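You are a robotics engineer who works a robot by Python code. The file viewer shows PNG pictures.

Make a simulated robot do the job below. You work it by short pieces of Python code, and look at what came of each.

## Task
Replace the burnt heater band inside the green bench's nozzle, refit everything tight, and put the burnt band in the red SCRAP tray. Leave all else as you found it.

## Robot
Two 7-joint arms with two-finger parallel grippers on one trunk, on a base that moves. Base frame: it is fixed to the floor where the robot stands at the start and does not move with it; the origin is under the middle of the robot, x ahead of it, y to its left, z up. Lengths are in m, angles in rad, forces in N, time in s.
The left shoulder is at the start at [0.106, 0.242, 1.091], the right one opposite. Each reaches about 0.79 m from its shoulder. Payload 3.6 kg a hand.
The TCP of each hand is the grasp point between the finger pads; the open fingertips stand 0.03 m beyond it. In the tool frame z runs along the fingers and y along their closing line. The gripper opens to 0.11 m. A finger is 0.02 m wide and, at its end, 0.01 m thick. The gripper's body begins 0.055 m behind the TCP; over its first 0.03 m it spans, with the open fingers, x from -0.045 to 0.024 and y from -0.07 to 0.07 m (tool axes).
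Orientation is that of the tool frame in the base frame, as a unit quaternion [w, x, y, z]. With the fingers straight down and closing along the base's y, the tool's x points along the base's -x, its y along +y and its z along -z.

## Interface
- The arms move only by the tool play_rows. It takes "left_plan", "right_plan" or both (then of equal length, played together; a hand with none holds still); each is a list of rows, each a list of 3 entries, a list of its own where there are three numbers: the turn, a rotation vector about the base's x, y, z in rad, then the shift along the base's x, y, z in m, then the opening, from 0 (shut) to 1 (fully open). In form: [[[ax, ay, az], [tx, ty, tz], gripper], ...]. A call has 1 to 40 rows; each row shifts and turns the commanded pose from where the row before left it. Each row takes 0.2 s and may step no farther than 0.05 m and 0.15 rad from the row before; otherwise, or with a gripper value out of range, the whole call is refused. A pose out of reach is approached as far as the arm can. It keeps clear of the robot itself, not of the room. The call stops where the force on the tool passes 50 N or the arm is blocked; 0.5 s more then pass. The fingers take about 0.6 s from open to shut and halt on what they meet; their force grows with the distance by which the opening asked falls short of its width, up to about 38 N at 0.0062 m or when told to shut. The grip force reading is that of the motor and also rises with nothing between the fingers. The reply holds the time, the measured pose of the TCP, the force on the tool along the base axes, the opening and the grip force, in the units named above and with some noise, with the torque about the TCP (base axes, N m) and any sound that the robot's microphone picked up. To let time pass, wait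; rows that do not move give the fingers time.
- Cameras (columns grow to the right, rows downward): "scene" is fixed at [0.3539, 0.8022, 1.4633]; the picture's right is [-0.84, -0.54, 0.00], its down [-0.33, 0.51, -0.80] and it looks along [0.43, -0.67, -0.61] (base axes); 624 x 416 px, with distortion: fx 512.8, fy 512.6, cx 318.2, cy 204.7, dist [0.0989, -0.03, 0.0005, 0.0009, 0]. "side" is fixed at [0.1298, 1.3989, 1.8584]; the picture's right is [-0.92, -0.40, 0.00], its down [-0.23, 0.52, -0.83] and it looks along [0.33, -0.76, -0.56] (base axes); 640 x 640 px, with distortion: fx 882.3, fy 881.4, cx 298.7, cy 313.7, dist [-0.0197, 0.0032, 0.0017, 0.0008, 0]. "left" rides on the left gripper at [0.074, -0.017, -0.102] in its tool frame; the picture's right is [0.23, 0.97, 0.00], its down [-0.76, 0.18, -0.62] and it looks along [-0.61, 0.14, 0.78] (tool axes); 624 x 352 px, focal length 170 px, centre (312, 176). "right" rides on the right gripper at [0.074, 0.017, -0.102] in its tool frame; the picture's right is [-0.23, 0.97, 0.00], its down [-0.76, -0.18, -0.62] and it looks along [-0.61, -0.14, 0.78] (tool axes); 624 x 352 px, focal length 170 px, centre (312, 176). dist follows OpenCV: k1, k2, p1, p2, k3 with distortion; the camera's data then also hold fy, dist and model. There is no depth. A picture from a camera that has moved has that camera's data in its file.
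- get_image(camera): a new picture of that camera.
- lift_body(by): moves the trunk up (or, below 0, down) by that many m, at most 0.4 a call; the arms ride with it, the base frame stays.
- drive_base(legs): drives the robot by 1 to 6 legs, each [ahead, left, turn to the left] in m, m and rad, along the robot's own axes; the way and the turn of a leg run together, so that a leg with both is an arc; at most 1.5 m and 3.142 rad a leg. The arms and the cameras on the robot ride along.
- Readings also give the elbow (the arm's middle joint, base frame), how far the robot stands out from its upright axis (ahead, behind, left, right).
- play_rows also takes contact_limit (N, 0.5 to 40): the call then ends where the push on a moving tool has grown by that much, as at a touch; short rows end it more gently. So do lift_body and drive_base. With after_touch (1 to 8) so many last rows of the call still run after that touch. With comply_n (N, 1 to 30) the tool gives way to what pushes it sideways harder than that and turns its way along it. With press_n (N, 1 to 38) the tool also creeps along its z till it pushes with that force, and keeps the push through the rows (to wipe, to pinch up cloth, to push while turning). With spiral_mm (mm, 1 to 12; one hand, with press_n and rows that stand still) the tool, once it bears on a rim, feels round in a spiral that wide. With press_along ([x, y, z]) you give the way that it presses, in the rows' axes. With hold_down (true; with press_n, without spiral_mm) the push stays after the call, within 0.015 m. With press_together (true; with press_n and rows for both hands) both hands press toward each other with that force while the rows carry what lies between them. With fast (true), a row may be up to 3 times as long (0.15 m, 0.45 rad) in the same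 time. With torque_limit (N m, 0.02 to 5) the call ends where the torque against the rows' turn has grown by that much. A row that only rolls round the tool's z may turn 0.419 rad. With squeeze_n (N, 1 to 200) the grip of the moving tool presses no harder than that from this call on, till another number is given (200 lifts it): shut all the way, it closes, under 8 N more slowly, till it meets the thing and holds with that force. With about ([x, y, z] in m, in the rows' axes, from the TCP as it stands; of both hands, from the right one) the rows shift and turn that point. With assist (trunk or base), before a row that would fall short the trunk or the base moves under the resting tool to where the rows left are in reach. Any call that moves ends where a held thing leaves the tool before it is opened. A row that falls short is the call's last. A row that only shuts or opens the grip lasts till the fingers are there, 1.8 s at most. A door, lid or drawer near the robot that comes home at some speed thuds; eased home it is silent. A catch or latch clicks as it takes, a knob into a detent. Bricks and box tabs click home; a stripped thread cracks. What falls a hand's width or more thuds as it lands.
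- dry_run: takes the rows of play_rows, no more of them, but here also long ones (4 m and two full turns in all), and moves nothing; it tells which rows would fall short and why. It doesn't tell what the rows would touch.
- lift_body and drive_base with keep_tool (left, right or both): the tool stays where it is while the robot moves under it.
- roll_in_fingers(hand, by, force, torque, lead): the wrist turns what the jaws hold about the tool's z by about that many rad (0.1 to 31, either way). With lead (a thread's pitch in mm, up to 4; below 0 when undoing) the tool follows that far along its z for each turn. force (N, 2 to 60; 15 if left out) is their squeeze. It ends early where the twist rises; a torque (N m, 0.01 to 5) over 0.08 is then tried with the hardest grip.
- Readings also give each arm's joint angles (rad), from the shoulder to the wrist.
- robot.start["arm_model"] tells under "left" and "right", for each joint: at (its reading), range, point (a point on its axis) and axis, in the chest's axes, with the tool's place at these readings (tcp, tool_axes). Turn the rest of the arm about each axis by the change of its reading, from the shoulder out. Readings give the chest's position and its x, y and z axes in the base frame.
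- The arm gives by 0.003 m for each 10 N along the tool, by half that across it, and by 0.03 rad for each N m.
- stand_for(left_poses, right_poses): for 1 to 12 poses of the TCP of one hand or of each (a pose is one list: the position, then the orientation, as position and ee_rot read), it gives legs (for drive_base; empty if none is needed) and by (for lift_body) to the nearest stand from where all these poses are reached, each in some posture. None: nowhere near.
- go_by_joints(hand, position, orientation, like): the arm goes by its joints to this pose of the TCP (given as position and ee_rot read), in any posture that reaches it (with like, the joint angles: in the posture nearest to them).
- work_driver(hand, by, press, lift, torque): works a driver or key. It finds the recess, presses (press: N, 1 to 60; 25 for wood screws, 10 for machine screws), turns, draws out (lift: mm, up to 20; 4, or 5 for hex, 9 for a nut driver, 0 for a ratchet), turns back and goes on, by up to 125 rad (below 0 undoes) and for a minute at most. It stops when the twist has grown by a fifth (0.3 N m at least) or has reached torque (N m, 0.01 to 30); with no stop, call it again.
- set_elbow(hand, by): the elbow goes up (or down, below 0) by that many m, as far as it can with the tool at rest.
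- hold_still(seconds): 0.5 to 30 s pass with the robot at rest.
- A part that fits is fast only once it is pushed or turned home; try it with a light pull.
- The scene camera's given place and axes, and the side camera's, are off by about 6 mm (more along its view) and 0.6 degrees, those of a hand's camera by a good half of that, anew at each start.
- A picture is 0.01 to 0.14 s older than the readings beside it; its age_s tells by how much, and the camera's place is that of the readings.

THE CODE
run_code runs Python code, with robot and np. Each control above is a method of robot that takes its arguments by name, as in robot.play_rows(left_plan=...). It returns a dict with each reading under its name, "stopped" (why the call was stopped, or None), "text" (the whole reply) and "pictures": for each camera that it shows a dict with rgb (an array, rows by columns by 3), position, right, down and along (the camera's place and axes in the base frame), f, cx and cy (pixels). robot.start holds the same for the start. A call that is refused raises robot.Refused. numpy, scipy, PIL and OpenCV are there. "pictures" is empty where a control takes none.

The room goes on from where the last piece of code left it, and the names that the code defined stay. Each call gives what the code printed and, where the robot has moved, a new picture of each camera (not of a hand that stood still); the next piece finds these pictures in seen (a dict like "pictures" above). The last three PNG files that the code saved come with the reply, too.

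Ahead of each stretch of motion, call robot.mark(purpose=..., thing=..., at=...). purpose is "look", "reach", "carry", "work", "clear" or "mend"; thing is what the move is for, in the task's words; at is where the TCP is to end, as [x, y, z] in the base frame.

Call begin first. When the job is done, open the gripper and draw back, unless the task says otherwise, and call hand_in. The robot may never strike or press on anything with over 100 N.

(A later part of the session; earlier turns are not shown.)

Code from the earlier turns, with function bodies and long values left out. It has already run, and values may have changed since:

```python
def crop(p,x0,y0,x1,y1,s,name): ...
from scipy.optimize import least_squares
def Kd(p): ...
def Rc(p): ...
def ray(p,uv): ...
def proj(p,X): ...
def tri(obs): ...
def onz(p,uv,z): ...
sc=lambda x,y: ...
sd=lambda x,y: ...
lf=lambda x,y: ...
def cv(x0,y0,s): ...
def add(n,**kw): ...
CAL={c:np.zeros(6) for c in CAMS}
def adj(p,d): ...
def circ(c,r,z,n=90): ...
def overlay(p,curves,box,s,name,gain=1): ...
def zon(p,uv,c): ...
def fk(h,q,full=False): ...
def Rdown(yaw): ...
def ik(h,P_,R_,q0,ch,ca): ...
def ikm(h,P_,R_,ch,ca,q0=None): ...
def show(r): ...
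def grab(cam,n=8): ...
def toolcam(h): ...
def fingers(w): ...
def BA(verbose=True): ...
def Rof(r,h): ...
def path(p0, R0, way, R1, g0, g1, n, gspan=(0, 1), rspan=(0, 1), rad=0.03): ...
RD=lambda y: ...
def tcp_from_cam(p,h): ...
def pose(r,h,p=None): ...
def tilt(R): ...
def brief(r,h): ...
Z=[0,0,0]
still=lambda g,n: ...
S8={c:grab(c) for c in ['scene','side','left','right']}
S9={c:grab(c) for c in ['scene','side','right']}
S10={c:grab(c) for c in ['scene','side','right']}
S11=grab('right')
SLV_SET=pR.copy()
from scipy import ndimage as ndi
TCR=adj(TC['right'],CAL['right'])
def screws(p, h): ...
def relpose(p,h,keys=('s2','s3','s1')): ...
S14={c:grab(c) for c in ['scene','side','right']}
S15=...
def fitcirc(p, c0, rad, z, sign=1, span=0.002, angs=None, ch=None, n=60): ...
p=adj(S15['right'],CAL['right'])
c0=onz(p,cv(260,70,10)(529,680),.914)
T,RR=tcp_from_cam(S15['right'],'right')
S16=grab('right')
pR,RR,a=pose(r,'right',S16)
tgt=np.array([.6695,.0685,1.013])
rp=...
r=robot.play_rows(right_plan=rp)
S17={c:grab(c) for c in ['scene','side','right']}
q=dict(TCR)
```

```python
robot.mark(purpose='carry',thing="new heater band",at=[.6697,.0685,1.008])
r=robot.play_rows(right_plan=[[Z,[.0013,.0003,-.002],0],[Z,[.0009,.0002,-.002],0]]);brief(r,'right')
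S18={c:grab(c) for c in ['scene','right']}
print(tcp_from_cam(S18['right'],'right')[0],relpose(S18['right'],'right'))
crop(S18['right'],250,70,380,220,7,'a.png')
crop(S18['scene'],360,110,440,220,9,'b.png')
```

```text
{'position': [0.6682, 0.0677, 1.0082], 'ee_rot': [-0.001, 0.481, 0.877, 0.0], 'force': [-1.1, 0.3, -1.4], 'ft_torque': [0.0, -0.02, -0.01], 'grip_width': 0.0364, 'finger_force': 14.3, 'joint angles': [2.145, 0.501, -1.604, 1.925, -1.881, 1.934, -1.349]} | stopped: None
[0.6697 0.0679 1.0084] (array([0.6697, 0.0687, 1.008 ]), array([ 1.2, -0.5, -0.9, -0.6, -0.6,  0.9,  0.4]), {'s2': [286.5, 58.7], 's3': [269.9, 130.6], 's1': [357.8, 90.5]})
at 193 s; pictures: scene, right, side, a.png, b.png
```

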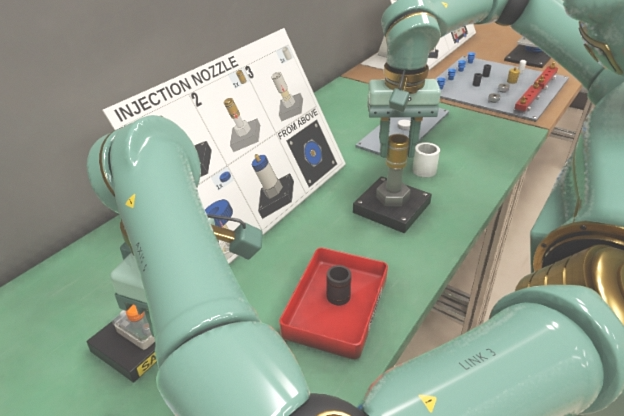

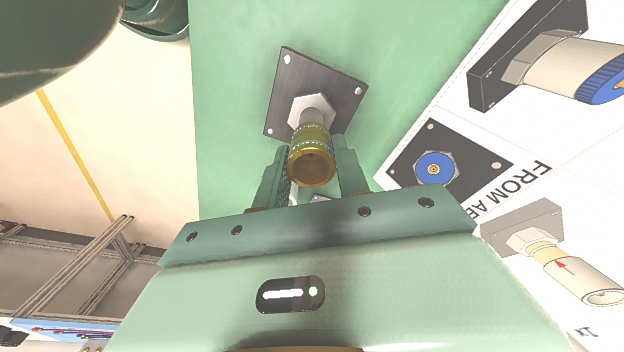

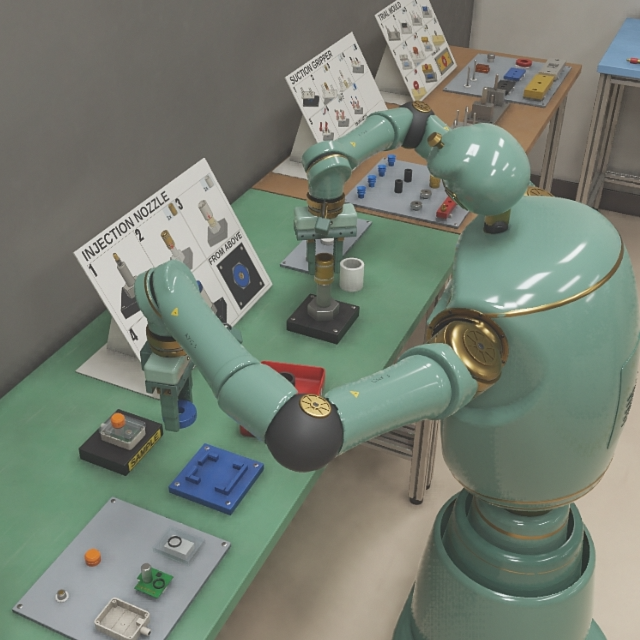

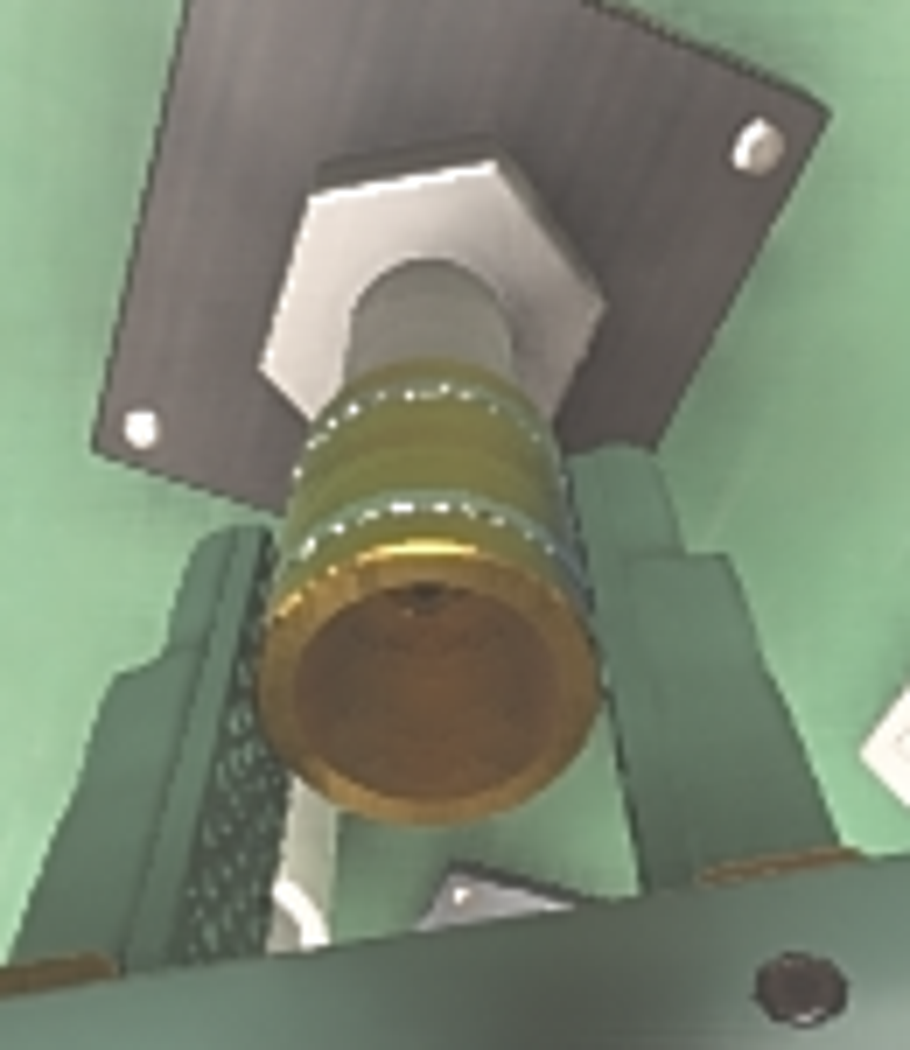

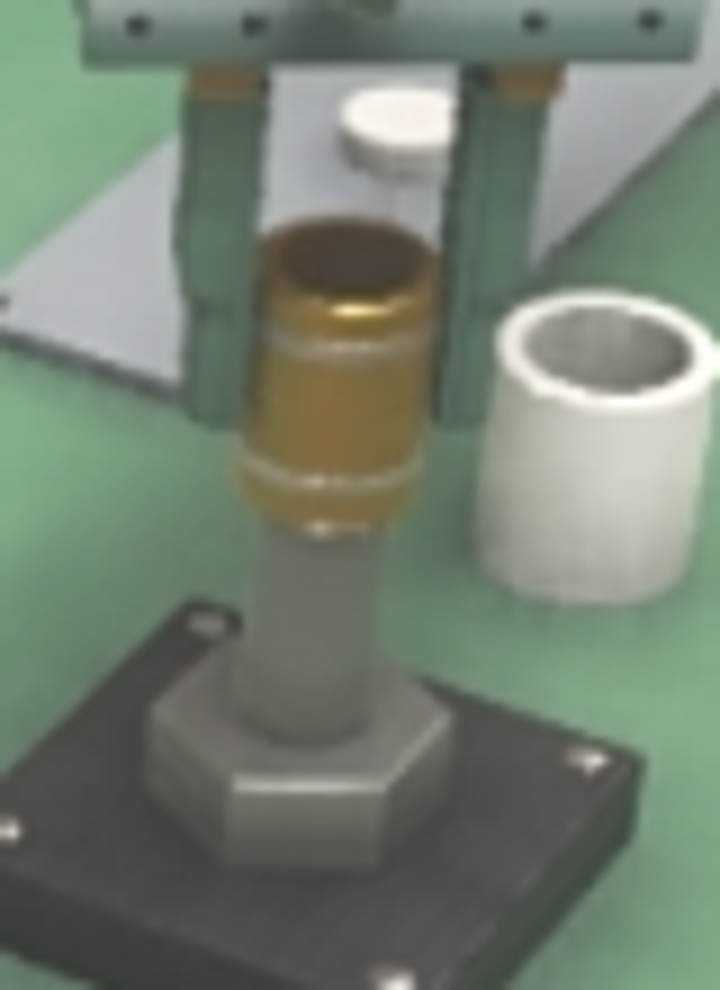

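```python
robot.mark(purpose='work',thing="new heater band onto the post",at=[.669,.069,.953])
rp=[[Z,[-.0005,.0002,-.002],0]]+[[Z,[0,0,-.002],0]]*5+[[Z,[0,0,-.004],0]]*9+[[Z,[0,0,-.002],0]]*7
r=robot.play_rows(right_plan=rp,contact_limit=6);brief(r,'right')
S19={c:grab(c) for c in ['scene','right']}
print(tcp_from_cam(S19['right'],'right')[0],relpose(S19['right'],'right'))
crop(S19['right'],250,70,380,220,7,'a.png')
crop(S19['scene'],360,110,440,220,9,'b.png')
```

```text
{'position': [0.6691, 0.0694, 0.9531], 'ee_rot': [-0.001, 0.481, 0.877, 0.0], 'force': [0.1, 1.0, -1.6], 'ft_torque': [-0.02, -0.01, -0.02], 'grip_width': 0.0364, 'finger_force': 14.4, 'joint angles': [2.037, 0.508, -1.653, 1.976, -1.96, 1.836, -1.267]} | stopped: stopped in row 22 (right hand): the force on the tool changed by as much as was asked; the commanded pose now lies on the row's line, as far along as the tool got
   > stopped in row 22 (right hand): the force on the tool changed by as much as was asked; the commanded pose now lies on the row's line, as far along as the tool got
[0.6698 0.0671 0.9539] (array([0.669 , 0.0687, 0.9527]), array([ 1. , -0.4, -0.5, -0.5, -0.8,  0.7,  1.2]), {'s2': [279.8, 64.5], 's3': [261.1, 150.6], 's1': [370.2, 104.0]})
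at 198 s; pictures: scene, right, side, a.png, b.png
```

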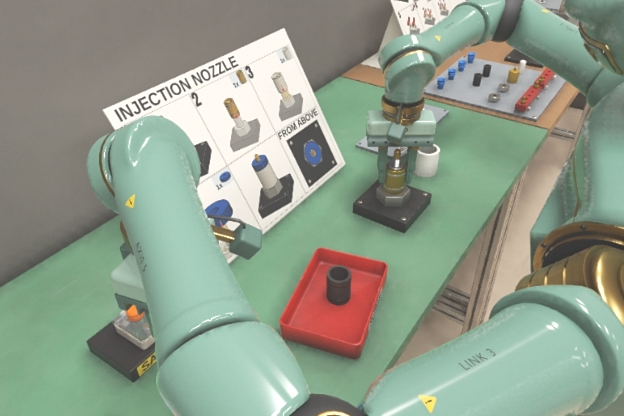

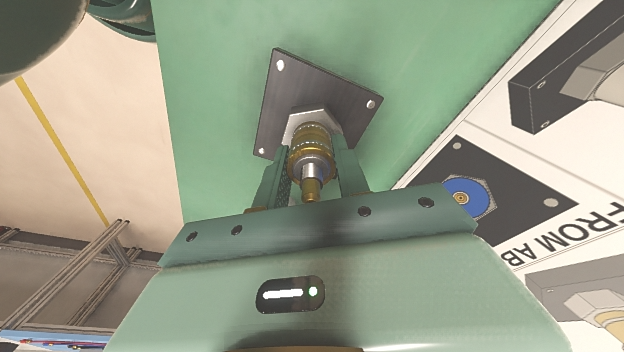

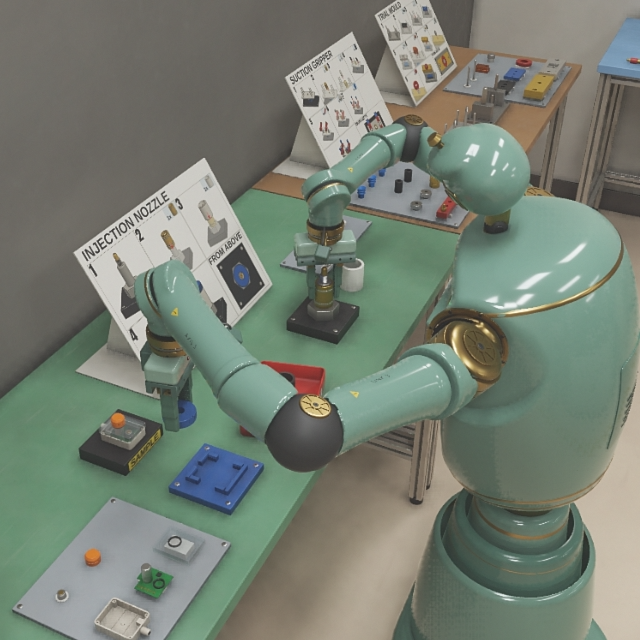

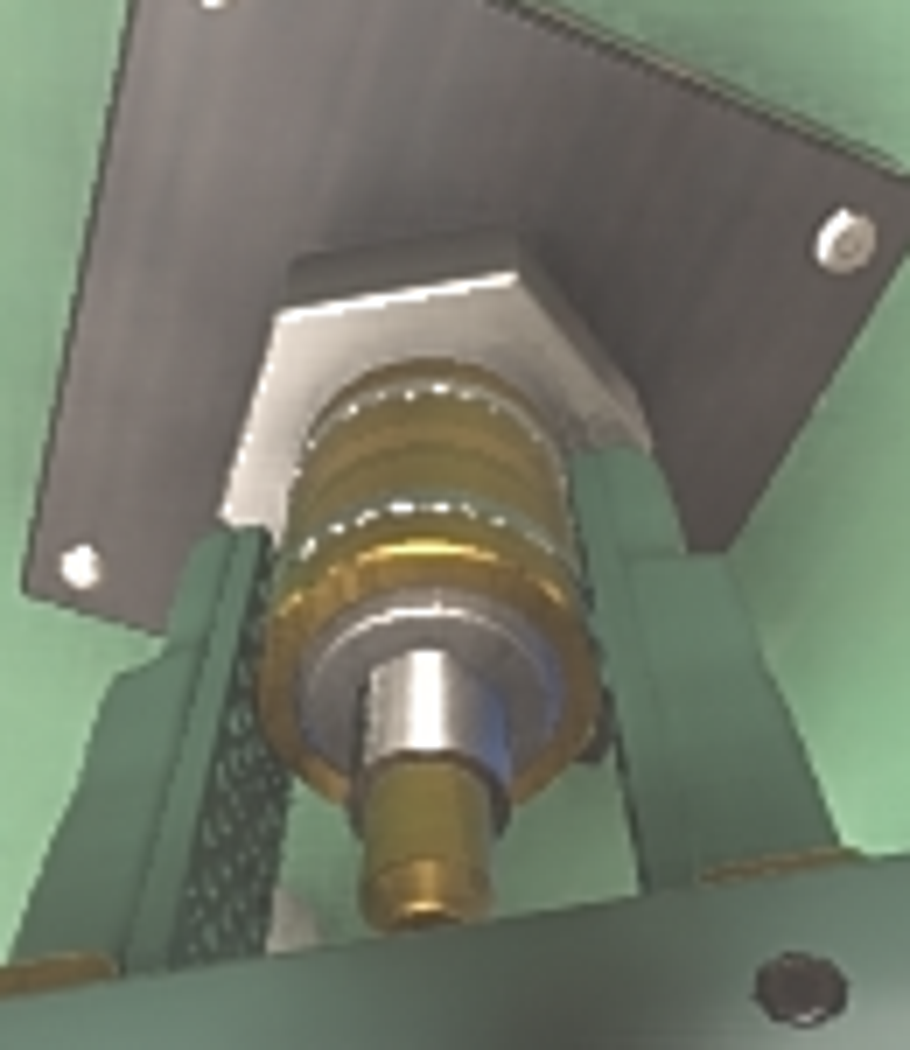

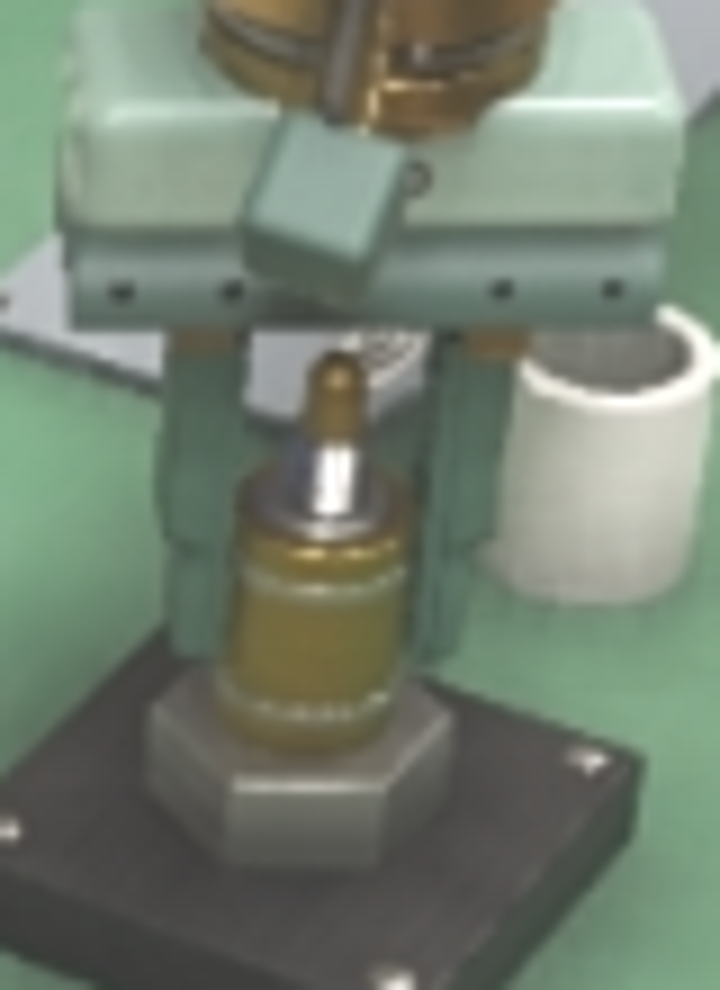

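```python
pR,RR,a=pose(r,'right',S19['right'])
robot.mark(purpose='clear',thing="new heater band",at=(pR+[0,0,.054]).tolist())
r=robot.play_rows(right_plan=[[Z,Z,.5],[Z,Z,.5],[Z,[0,0,.008],.5],[Z,[0,0,.018],.5],[Z,[0,0,.028],.52]])
p1=pR+[0,0,.054]
tgt=SLV_SET+[0,0,.0005]
robot.mark(purpose='reach',thing="nozzle's white sleeve",at=tgt.tolist())
r=robot.play_rows(right_plan=path(p1,RR,[[p1[0],p1[1],1.043],[tgt[0],tgt[1],1.043],tgt],None,.52,.64,15,rad=.035,gspan=(0,.5)));brief(r,'right')
S20=grab('right');print(tcp_from_cam(S20,'right')[0])
q=dict(TCR);q['rgb']=S20['rgb']
for z_ in(-.003,-.002,-.001): print(z_,fitcirc(q,[0,0],.019,z_,span=.003))
q['rgb']=S11['rgb'];print('ref',fitcirc(q,[0,0],.019,-.002))
crop(S20,240,90,400,230,6,'a.png')
```

```text
{'position': [0.6675, -0.0826, 0.9106], 'ee_rot': [0.0, 0.48, 0.877, 0.001], 'force': [-0.2, 0.3, -0.7], 'ft_torque': [0.03, -0.02, 0.01], 'grip_width': 0.0705, 'finger_force': 0.0, 'joint angles': [2.021, 0.977, -1.784, 2.135, -2.046, 1.775, -1.555]} | stopped: None
[ 0.6676 -0.0832  0.9115]
-0.003 (array([-0.0006,  0.0002]), np.float64(0.01885449566887729), 1.0632627968831451e-05)
-0.002 (array([-0.0013,  0.    ]), np.float64(0.019042596811912324), 7.50168404191915e-05)
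-0.001 (array([-0.0021, -0.0001]), np.float64(0.019233835556315096), 1.98094606468132e-05)
ref (array([0.0004, 0.0002]), np.float64(0.018785466734358297), 9.761499540931508e-05)
at 203 s; pictures: scene, right, side, a.png
```

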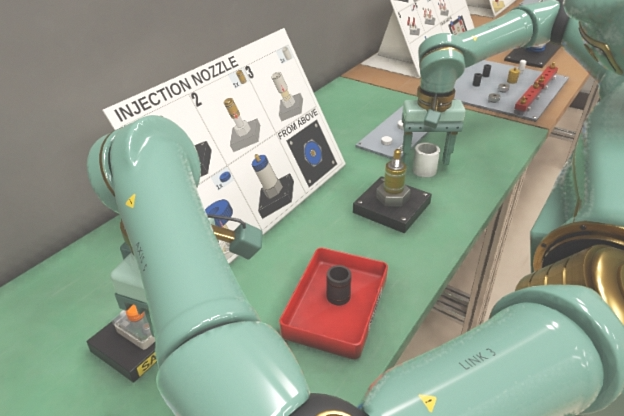

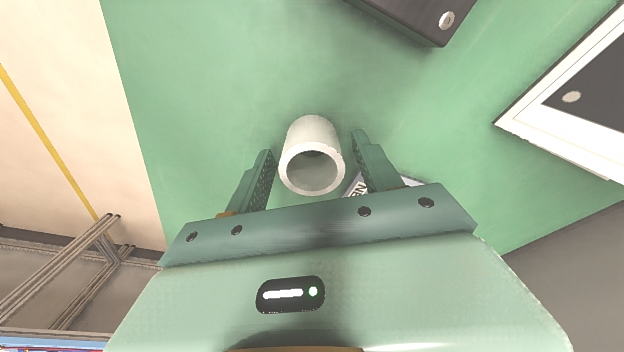

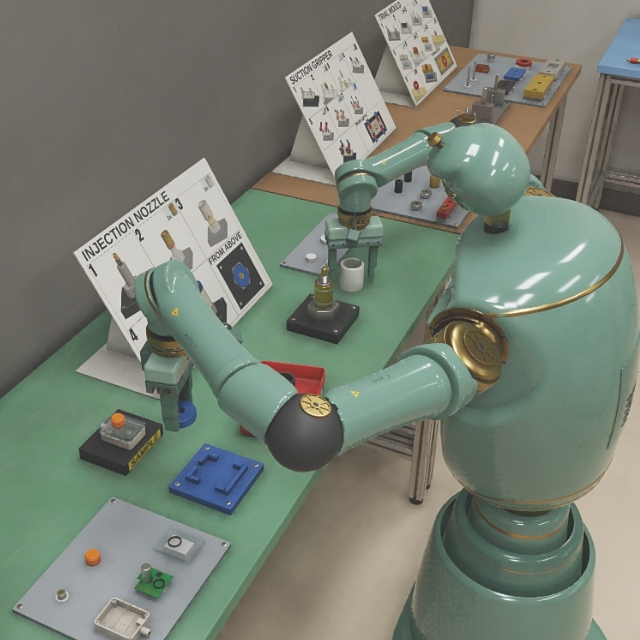

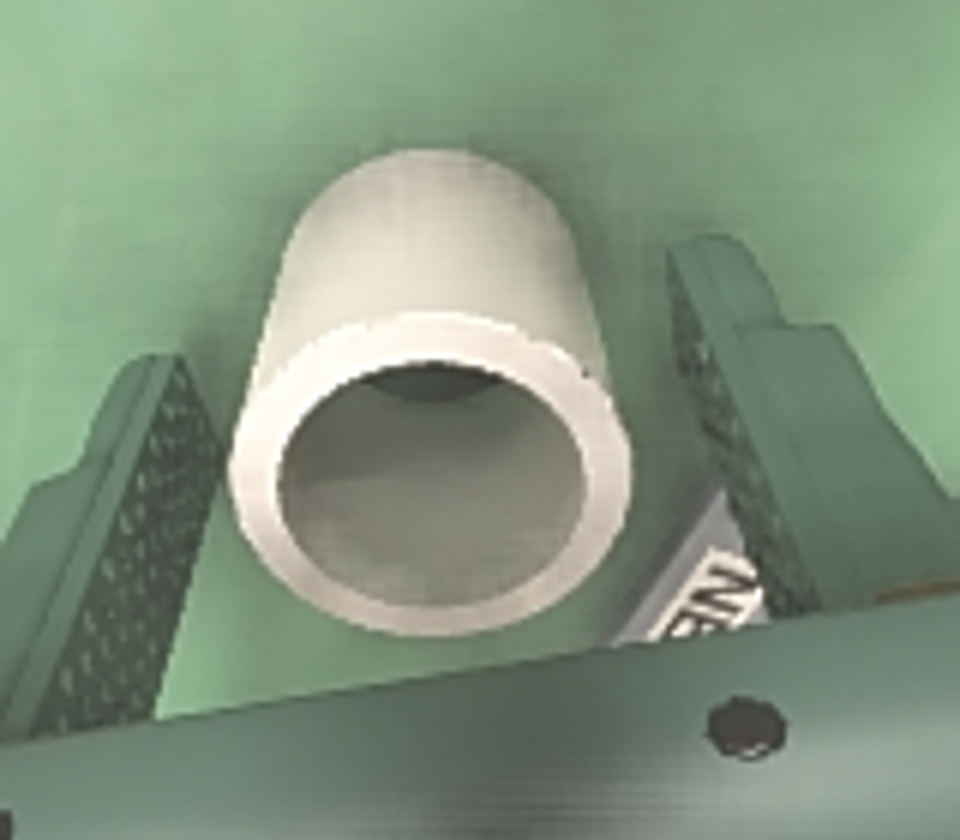

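```python
robot.mark(purpose='reach',thing="nozzle's white sleeve",at=r['right_position'])
r=robot.play_rows(right_plan=still(0,4),squeeze_n=16);brief(r,'right')
pR,RR,a=pose(r,'right')
tgt=np.array([.6697,.0692,1.013])
rp=path(pR,RR,[[pR[0],pR[1],1.067],[tgt[0],tgt[1],1.067],[tgt[0],tgt[1],1.047]],None,0,0,14,rad=.07)+[[Z,[0,0,dz],0] for dz in(-.009,-.011,-.009,-.005)]
print(np.round(pR+np.cumsum([x[1] for x in rp],0),3).tolist())
if .047<r['right_grip_width']<.052:
    robot.mark(purpose='carry',thing="nozzle's white sleeve",at=tgt.tolist())
    r=robot.play_rows(right_plan=rp);brief(r,'right')
    S21={c:grab(c) for c in ['scene','side','right']}
    print(tcp_from_cam(S21['right'],'right')[0],relpose(S21['right'],'right'))
    q=dict(TCR);q['rgb']=S21['right']['rgb']
    for z_ in(-.004,-.003,-.002): print(z_,fitcirc(q,[0,0],.019,z_))
    crop(S21['right'],250,70,380,220,7,'a.png')
    crop(S21['scene'],360,110,440,220,9,'b.png')
```

```text
{'position': [0.6703, -0.0822, 0.9115], 'ee_rot': [-0.001, 0.479, 0.878, -0.001], 'force': [0.5, -0.5, 1.5], 'mean force': [0.34, 0.07, 0.52], 'ft_torque': [0.02, 0.0, 0.0], 'grip_width': 0.0495, 'finger_force': 15.2, 'joint angles': [2.021, 0.976, -1.784, 2.133, -2.044, 1.777, -1.557]} | stopped: None
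[[0.67, -0.083, 0.917], [0.67, -0.083, 0.93], [0.67, -0.083, 0.953], [0.67, -0.083, 0.979], [0.67, -0.082, 1.004], [0.67, -0.078, 1.03], [0.67, -0.063, 1.051], [0.67, -0.041, 1.063], [0.67, -0.016, 1.067], [0.67, 0.01, 1.067], [0.67, 0.036, 1.065], [0.67, 0.058, 1.06], [0.67, 0.068, 1.052], [0.67, 0.069, 1.047], [0.67, 0.069, 1.038], [0.67, 0.069, 1.027], [0.67, 0.069, 1.018], [0.67, 0.069, 1.013]]
{'position': [0.6681, 0.0705, 1.0124], 'ee_rot': [-0.001, 0.48, 0.877, 0.001], 'force': [0.7, -0.7, -0.6], 'ft_torque': [0.04, 0.05, 0.0], 'grip_width': 0.0495, 'finger_force': 15.6, 'joint angles': [2.149, 0.496, -1.592, 1.923, -1.88, 1.948, -1.349]} | stopped: None
[0.6671 0.0691 1.0134] (array([0.6676, 0.0711, 1.0125]), array([ 0.8, -0.2, -0.3, -1. , -0.6,  0.9,  0.9]), {'s2': [288.7, 61.5], 's3': [271.7, 131.4], 's1': [357.8, 92.4]})
-0.004 (array([-0.0005,  0.0004]), np.float64(0.01860351357709514), 9.248218567088456e-05)
-0.003 (array([-0.0013,  0.0002]), np.float64(0.018792232568707774), 9.887651891341172e-05)
-0.002 (array([-0.002,  0.   ]), np.float64(0.018978853982017395), 9.869069801548941e-05)
at 209 s; pictures: scene, right, side, a.png, b.png
```

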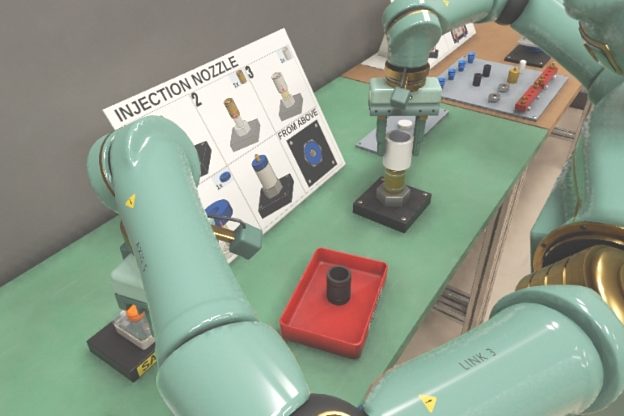

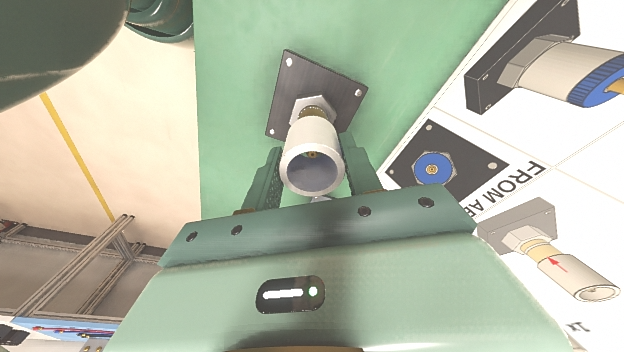

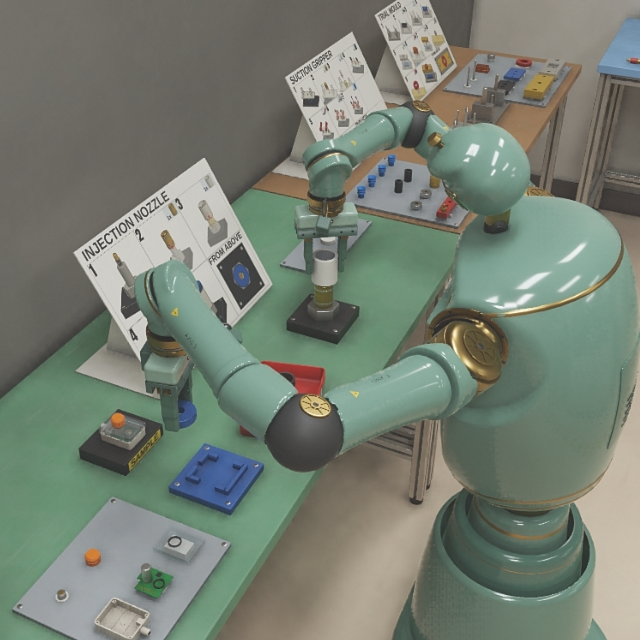

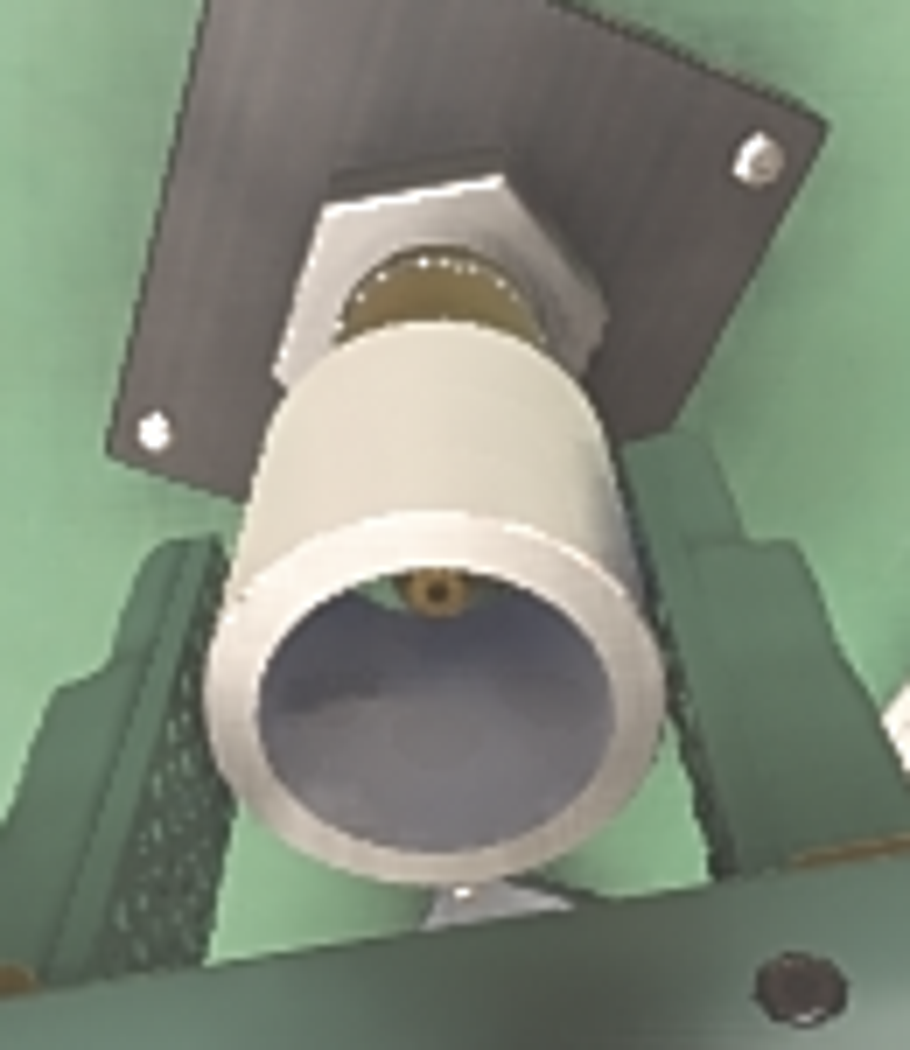

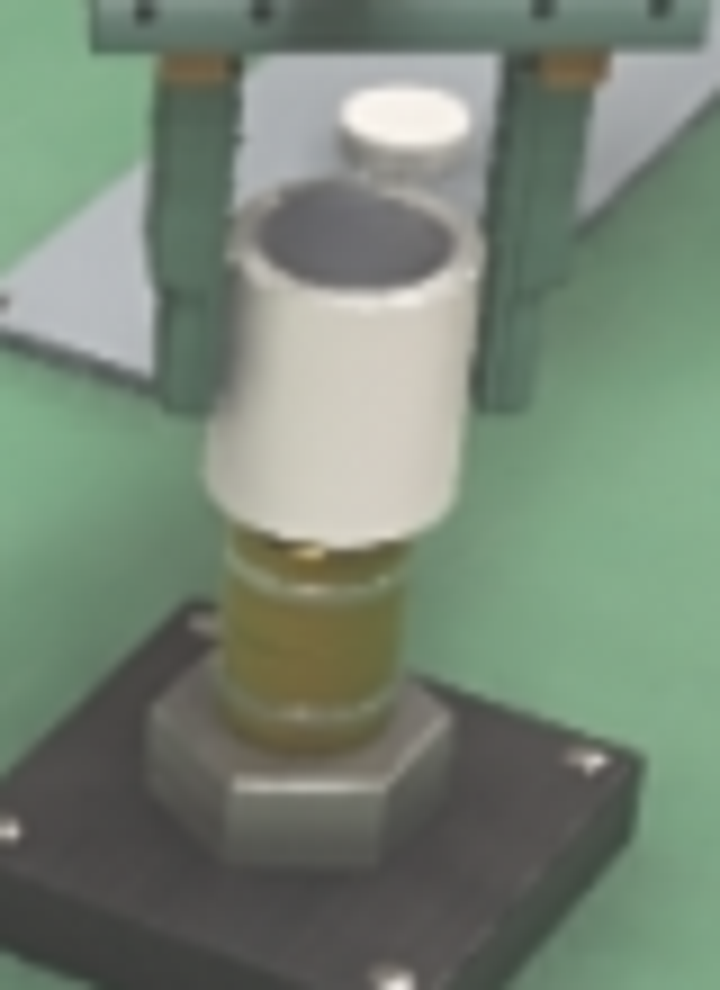

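```python
def silh(p,c,rad,zs,ch):
    g=ch(p['rgb']);v=np.array(c[:2])-p['position'][:2];v/=np.linalg.norm(v);u=np.array([v[1],-v[0]]);out=[]
    for z_ in zs:
        e=[]
        for s in(-1,1):
            rr=s*np.linspace(rad-.004,rad+.004,81)
            uv=proj(p,np.c_[c[0]+rr*u[0],c[1]+rr*u[1],np.full(81,z_)])
            val=ndi.map_coordinates(g,[uv[:,1],uv[:,0]],order=3);e.append(rr[np.argmax(np.abs(np.gradient(ndi.gaussian_filter1d(val,3))))])
        out.append([(e[0]+e[1])/2,(e[1]-e[0])/2])
    return np.round(np.median(out,0)*1000,2),u.round(2)
gr=lambda im:im[...,1]-im[...,0]
lum=lambda im:im.mean(2)
PV=[.6683,.0698]
for c in('scene','side'):
    for nm,S_,rad,zs in(('sleeve seated',S8,.025,np.linspace(.93,.95,8)),('sleeve now',S21,.025,np.linspace(.965,.977,8)),('band',S21,.0183,np.linspace(.93,.945,8)),('new band hover S17',S17,.0183,np.linspace(.968,.978,8))):
        p=adj(S_[c],CAL[c]);print(c,nm,silh(p,PV,rad,zs,gr),silh(p,PV,rad,zs,lum)[0])
p=adj(S18['scene'],CAL['scene']);print('S18',silh(p,PV,.0183,np.linspace(.964,.974,8),gr))
```

```text
scene sleeve seated (array([ 0.38, 25.22]), array([-0.92, -0.39])) [ 0.43 25.28]
scene sleeve now (array([ 1.17, 24.72]), array([-0.92, -0.39])) [ 1.07 24.65]
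scene band (array([ 0.57, 18.32]), array([-0.92, -0.39])) [ 0.62 16.95]
scene new band hover S17 (array([ 3.15, 18.2 ]), array([-0.92, -0.39])) [ 2.08 17.97]
side sleeve seated (array([ 0.35, 24.98]), array([-0.93, -0.38])) [ 0.4  25.05]
side sleeve now (array([ 1.3, 24.4]), array([-0.93, -0.38])) [ 0.98 24.28]
side band (array([ 0.37, 17.9 ]), array([-0.93, -0.38])) [ 0.83 16.75]
side new band hover S17 (array([ 3.15, 18.2 ]), array([-0.93, -0.38])) [ 1.92 18.  ]
S18 (array([ 0.32, 18.02]), array([-0.92, -0.39]))
at 209 s; pictures: none, as the robot has not moved
```

```python
robot.mark(purpose='work',thing="white sleeve over the new band",at=[.669,.07,.956])
rp=[[Z,[.0004,0,-.002],0]]+[[Z,[0,0,-.002],0]]*5+[[Z,[0,0,-.004],0]]*9+[[Z,[0,0,-.002],0]]*8
r=robot.play_rows(right_plan=rp,contact_limit=6);brief(r,'right')
S22={c:grab(c) for c in ['scene','right']}
print(tcp_from_cam(S22['right'],'right')[0],relpose(S22['right'],'right'))
crop(S22['right'],250,70,380,220,7,'a.png')
crop(S22['scene'],360,110,440,220,9,'b.png')
```

```text
{'position': [0.6695, 0.0699, 1.0072], 'ee_rot': [-0.001, 0.48, 0.877, 0.001], 'force': [-0.5, -0.1, 0.1], 'ft_torque': [-0.04, -0.04, -0.03], 'grip_width': 0.0495, 'finger_force': 16.0, 'joint angles': [2.138, 0.496, -1.599, 1.925, -1.887, 1.937, -1.347]} | stopped: stopped in row 6 (right hand): the force on the tool changed by as much as was asked; the commanded pose now lies on the row's line, as far along as the tool got
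   > stopped in row 6 (right hand): the force on the tool changed by as much as was asked; the commanded pose now lies on the row's line, as far along as the tool got
[0.6689 0.0689 1.0073] (array([0.669 , 0.0702, 1.0069]), array([ 0.9, -0.5, -0.5, -0.4, -0.5,  0.7,  0.4]), {'s2': [287.0, 60.7], 's3': [270.0, 132.0], 's1': [357.9, 92.6]})
at 211 s; pictures: scene, right, side, a.png, b.png
```

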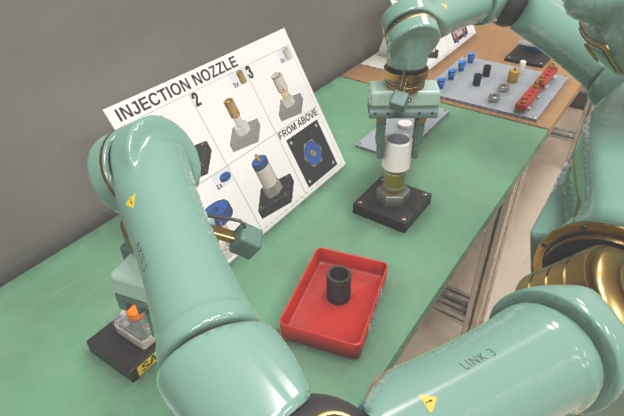

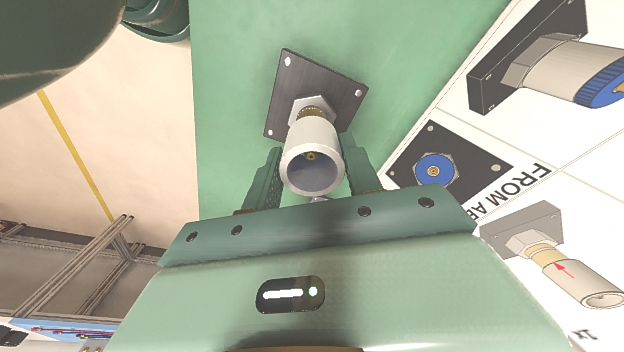

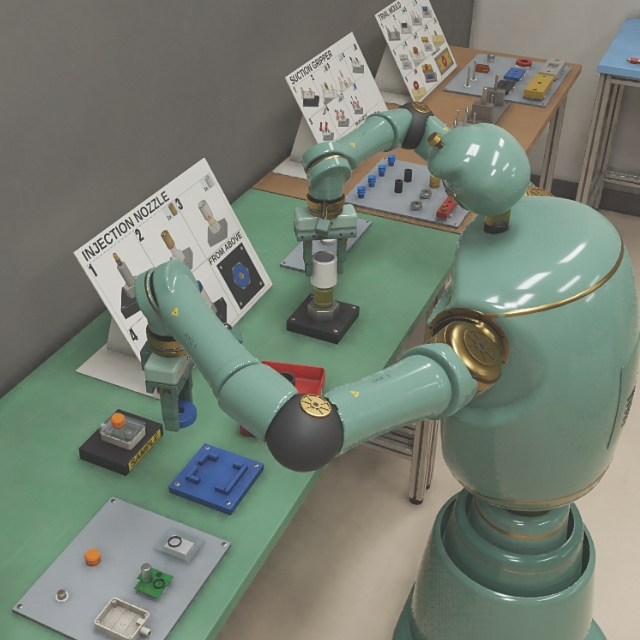

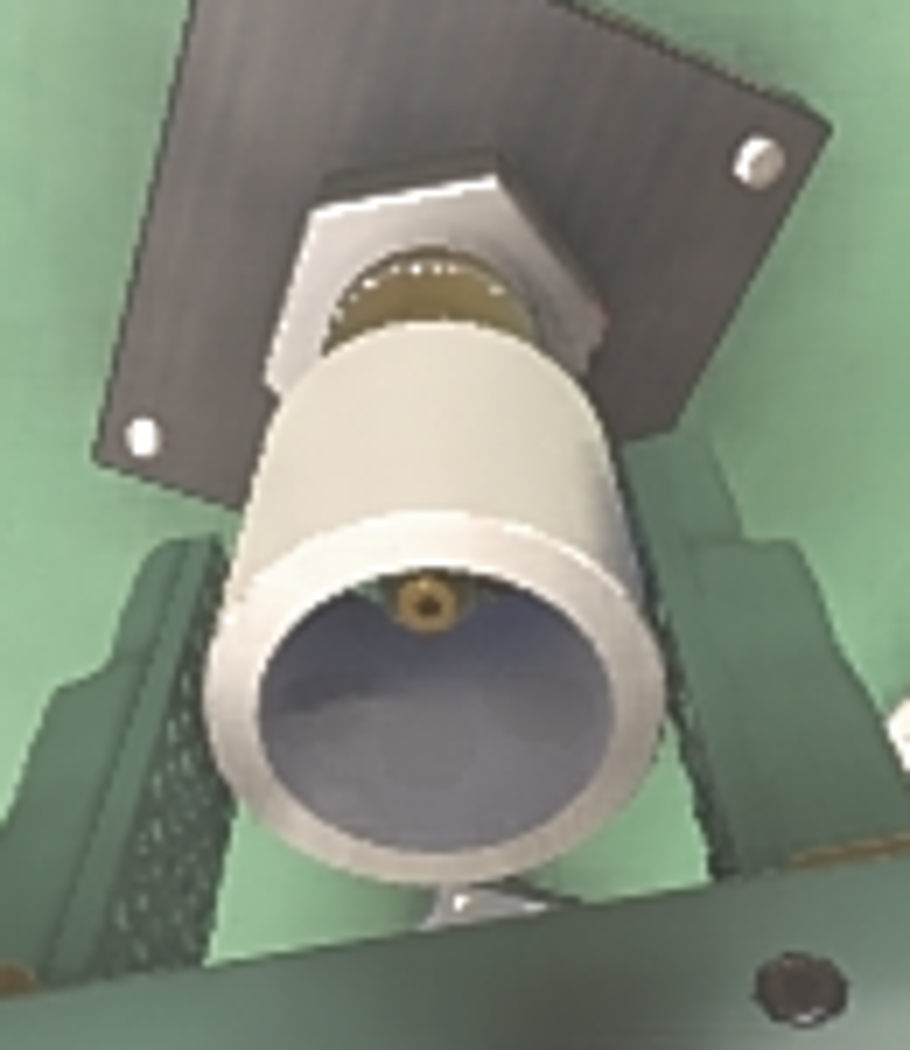

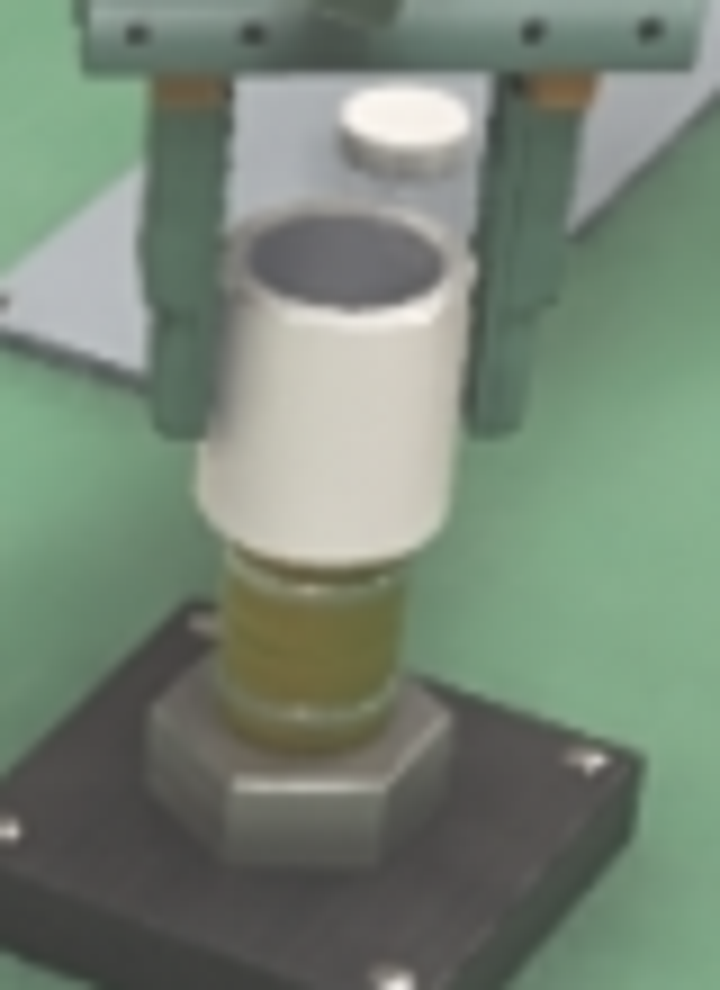

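```python
S22['side']=grab('side')
for c in('scene','side'):
    p=adj(S22[c],CAL[c]);print(c,silh(p,PV,.025,np.linspace(.96,.972,8),gr),silh(p,PV,.025,np.linspace(.96,.972,8),lum)[0])
q=dict(TCR);q['rgb']=S22['right']['rgb']
print(fitcirc(q,[0,0],.019,-.003))
J=cv(250,70,7)
print('tip in tool',onz(TCR,J(428,606),1.0072-.988),'before',onz(TCR,J(436,592),1.0127-.988),'ref seated',onz(TCR,cv(240,90,7)(504,767),.9574-.988))
# bottom edge of the sleeve, and of the band, on the camera's side
an=np.linspace(-1.0,1.0,30)-.2
for nm,im,zb in(('S9',S9['right'],.0526),('S10',S10['right'],.0526),('S22',S22['right'],.0516)):
    q['rgb']=im['rgb']
    try: print(nm,fitcirc(q,[0,0],.025,zb,-1,span=.003,angs=np.linspace(-1.2,.8,40)))
    except Exception as e: print(e)
```

```text
scene (array([-0.1 , 25.02]), array([-0.92, -0.39])) [-0.1  24.85]
side (array([ 0.1, 24.6]), array([-0.93, -0.38])) [-0.05 24.88]
(array([-0.0013,  0.0002]), np.float64(0.01878034507453765), 9.739945691407577e-05)
tip in tool [-0.0002 -0.0005  0.0192] before [-0.0018  0.0001  0.0247] ref seated [-0.0001  0.0004 -0.0306]
S9 (array([ 0.008 , -0.0027]), np.float64(0.019251336692428907), 0.0006795212704233701)
S10 (array([-0.0011, -0.0002]), np.float64(0.02544596794504866), 0.00013072234040674598)
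S22 (array([-0.0026, -0.0002]), np.float64(0.02524566635386034), 0.0001318427206331522)
at 211 s; pictures: none, as the robot has not moved
```

```python
robot.mark(purpose='work',thing="white sleeve over the new band",at=[.668,.0705,.956])
rp=[[Z,[-.0007,.0005,.0002],0],[Z,[-.0006,.0004,0],0]]+[[Z,[0,0,-.0015],0]]*4+[[Z,[0,0,-.004],0]]*9+[[Z,[0,0,-.002],0]]*8
r=robot.play_rows(right_plan=rp,contact_limit=6);brief(r,'right')
S23={c:grab(c) for c in ['scene','right']}
print(tcp_from_cam(S23['right'],'right')[0],relpose(S23['right'],'right'))
crop(S23['right'],250,70,380,220,7,'a.png')
crop(S23['scene'],360,110,440,220,9,'b.png')
```

```text
{'position': [0.6672, 0.0716, 0.9571], 'ee_rot': [-0.001, 0.479, 0.878, 0.0], 'force': [-0.3, -0.4, 0.2], 'ft_torque': [-0.01, 0.01, 0.02], 'grip_width': 0.0495, 'finger_force': 15.0, 'joint angles': [2.04, 0.499, -1.642, 1.972, -1.957, 1.848, -1.267]} | stopped: stopped in row 22 (right hand): the force on the tool changed by as much as was asked; the commanded pose now lies on the row's line, as far along as the tool got
   > stopped in row 22 (right hand): the force on the tool changed by as much as was asked; the commanded pose now lies on the row's line, as far along as the tool got
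[0.6673 0.0697 0.9581] (array([0.6672, 0.0718, 0.9564]), array([ 0.6, -0.4,  0.3, -0.8, -0.9,  0.8,  1.7]), {'s2': [281.8, 68.6], 's3': [262.6, 151.6], 's1': [369.2, 106.5]})
at 216 s; pictures: scene, right, side, a.png, b.png
```

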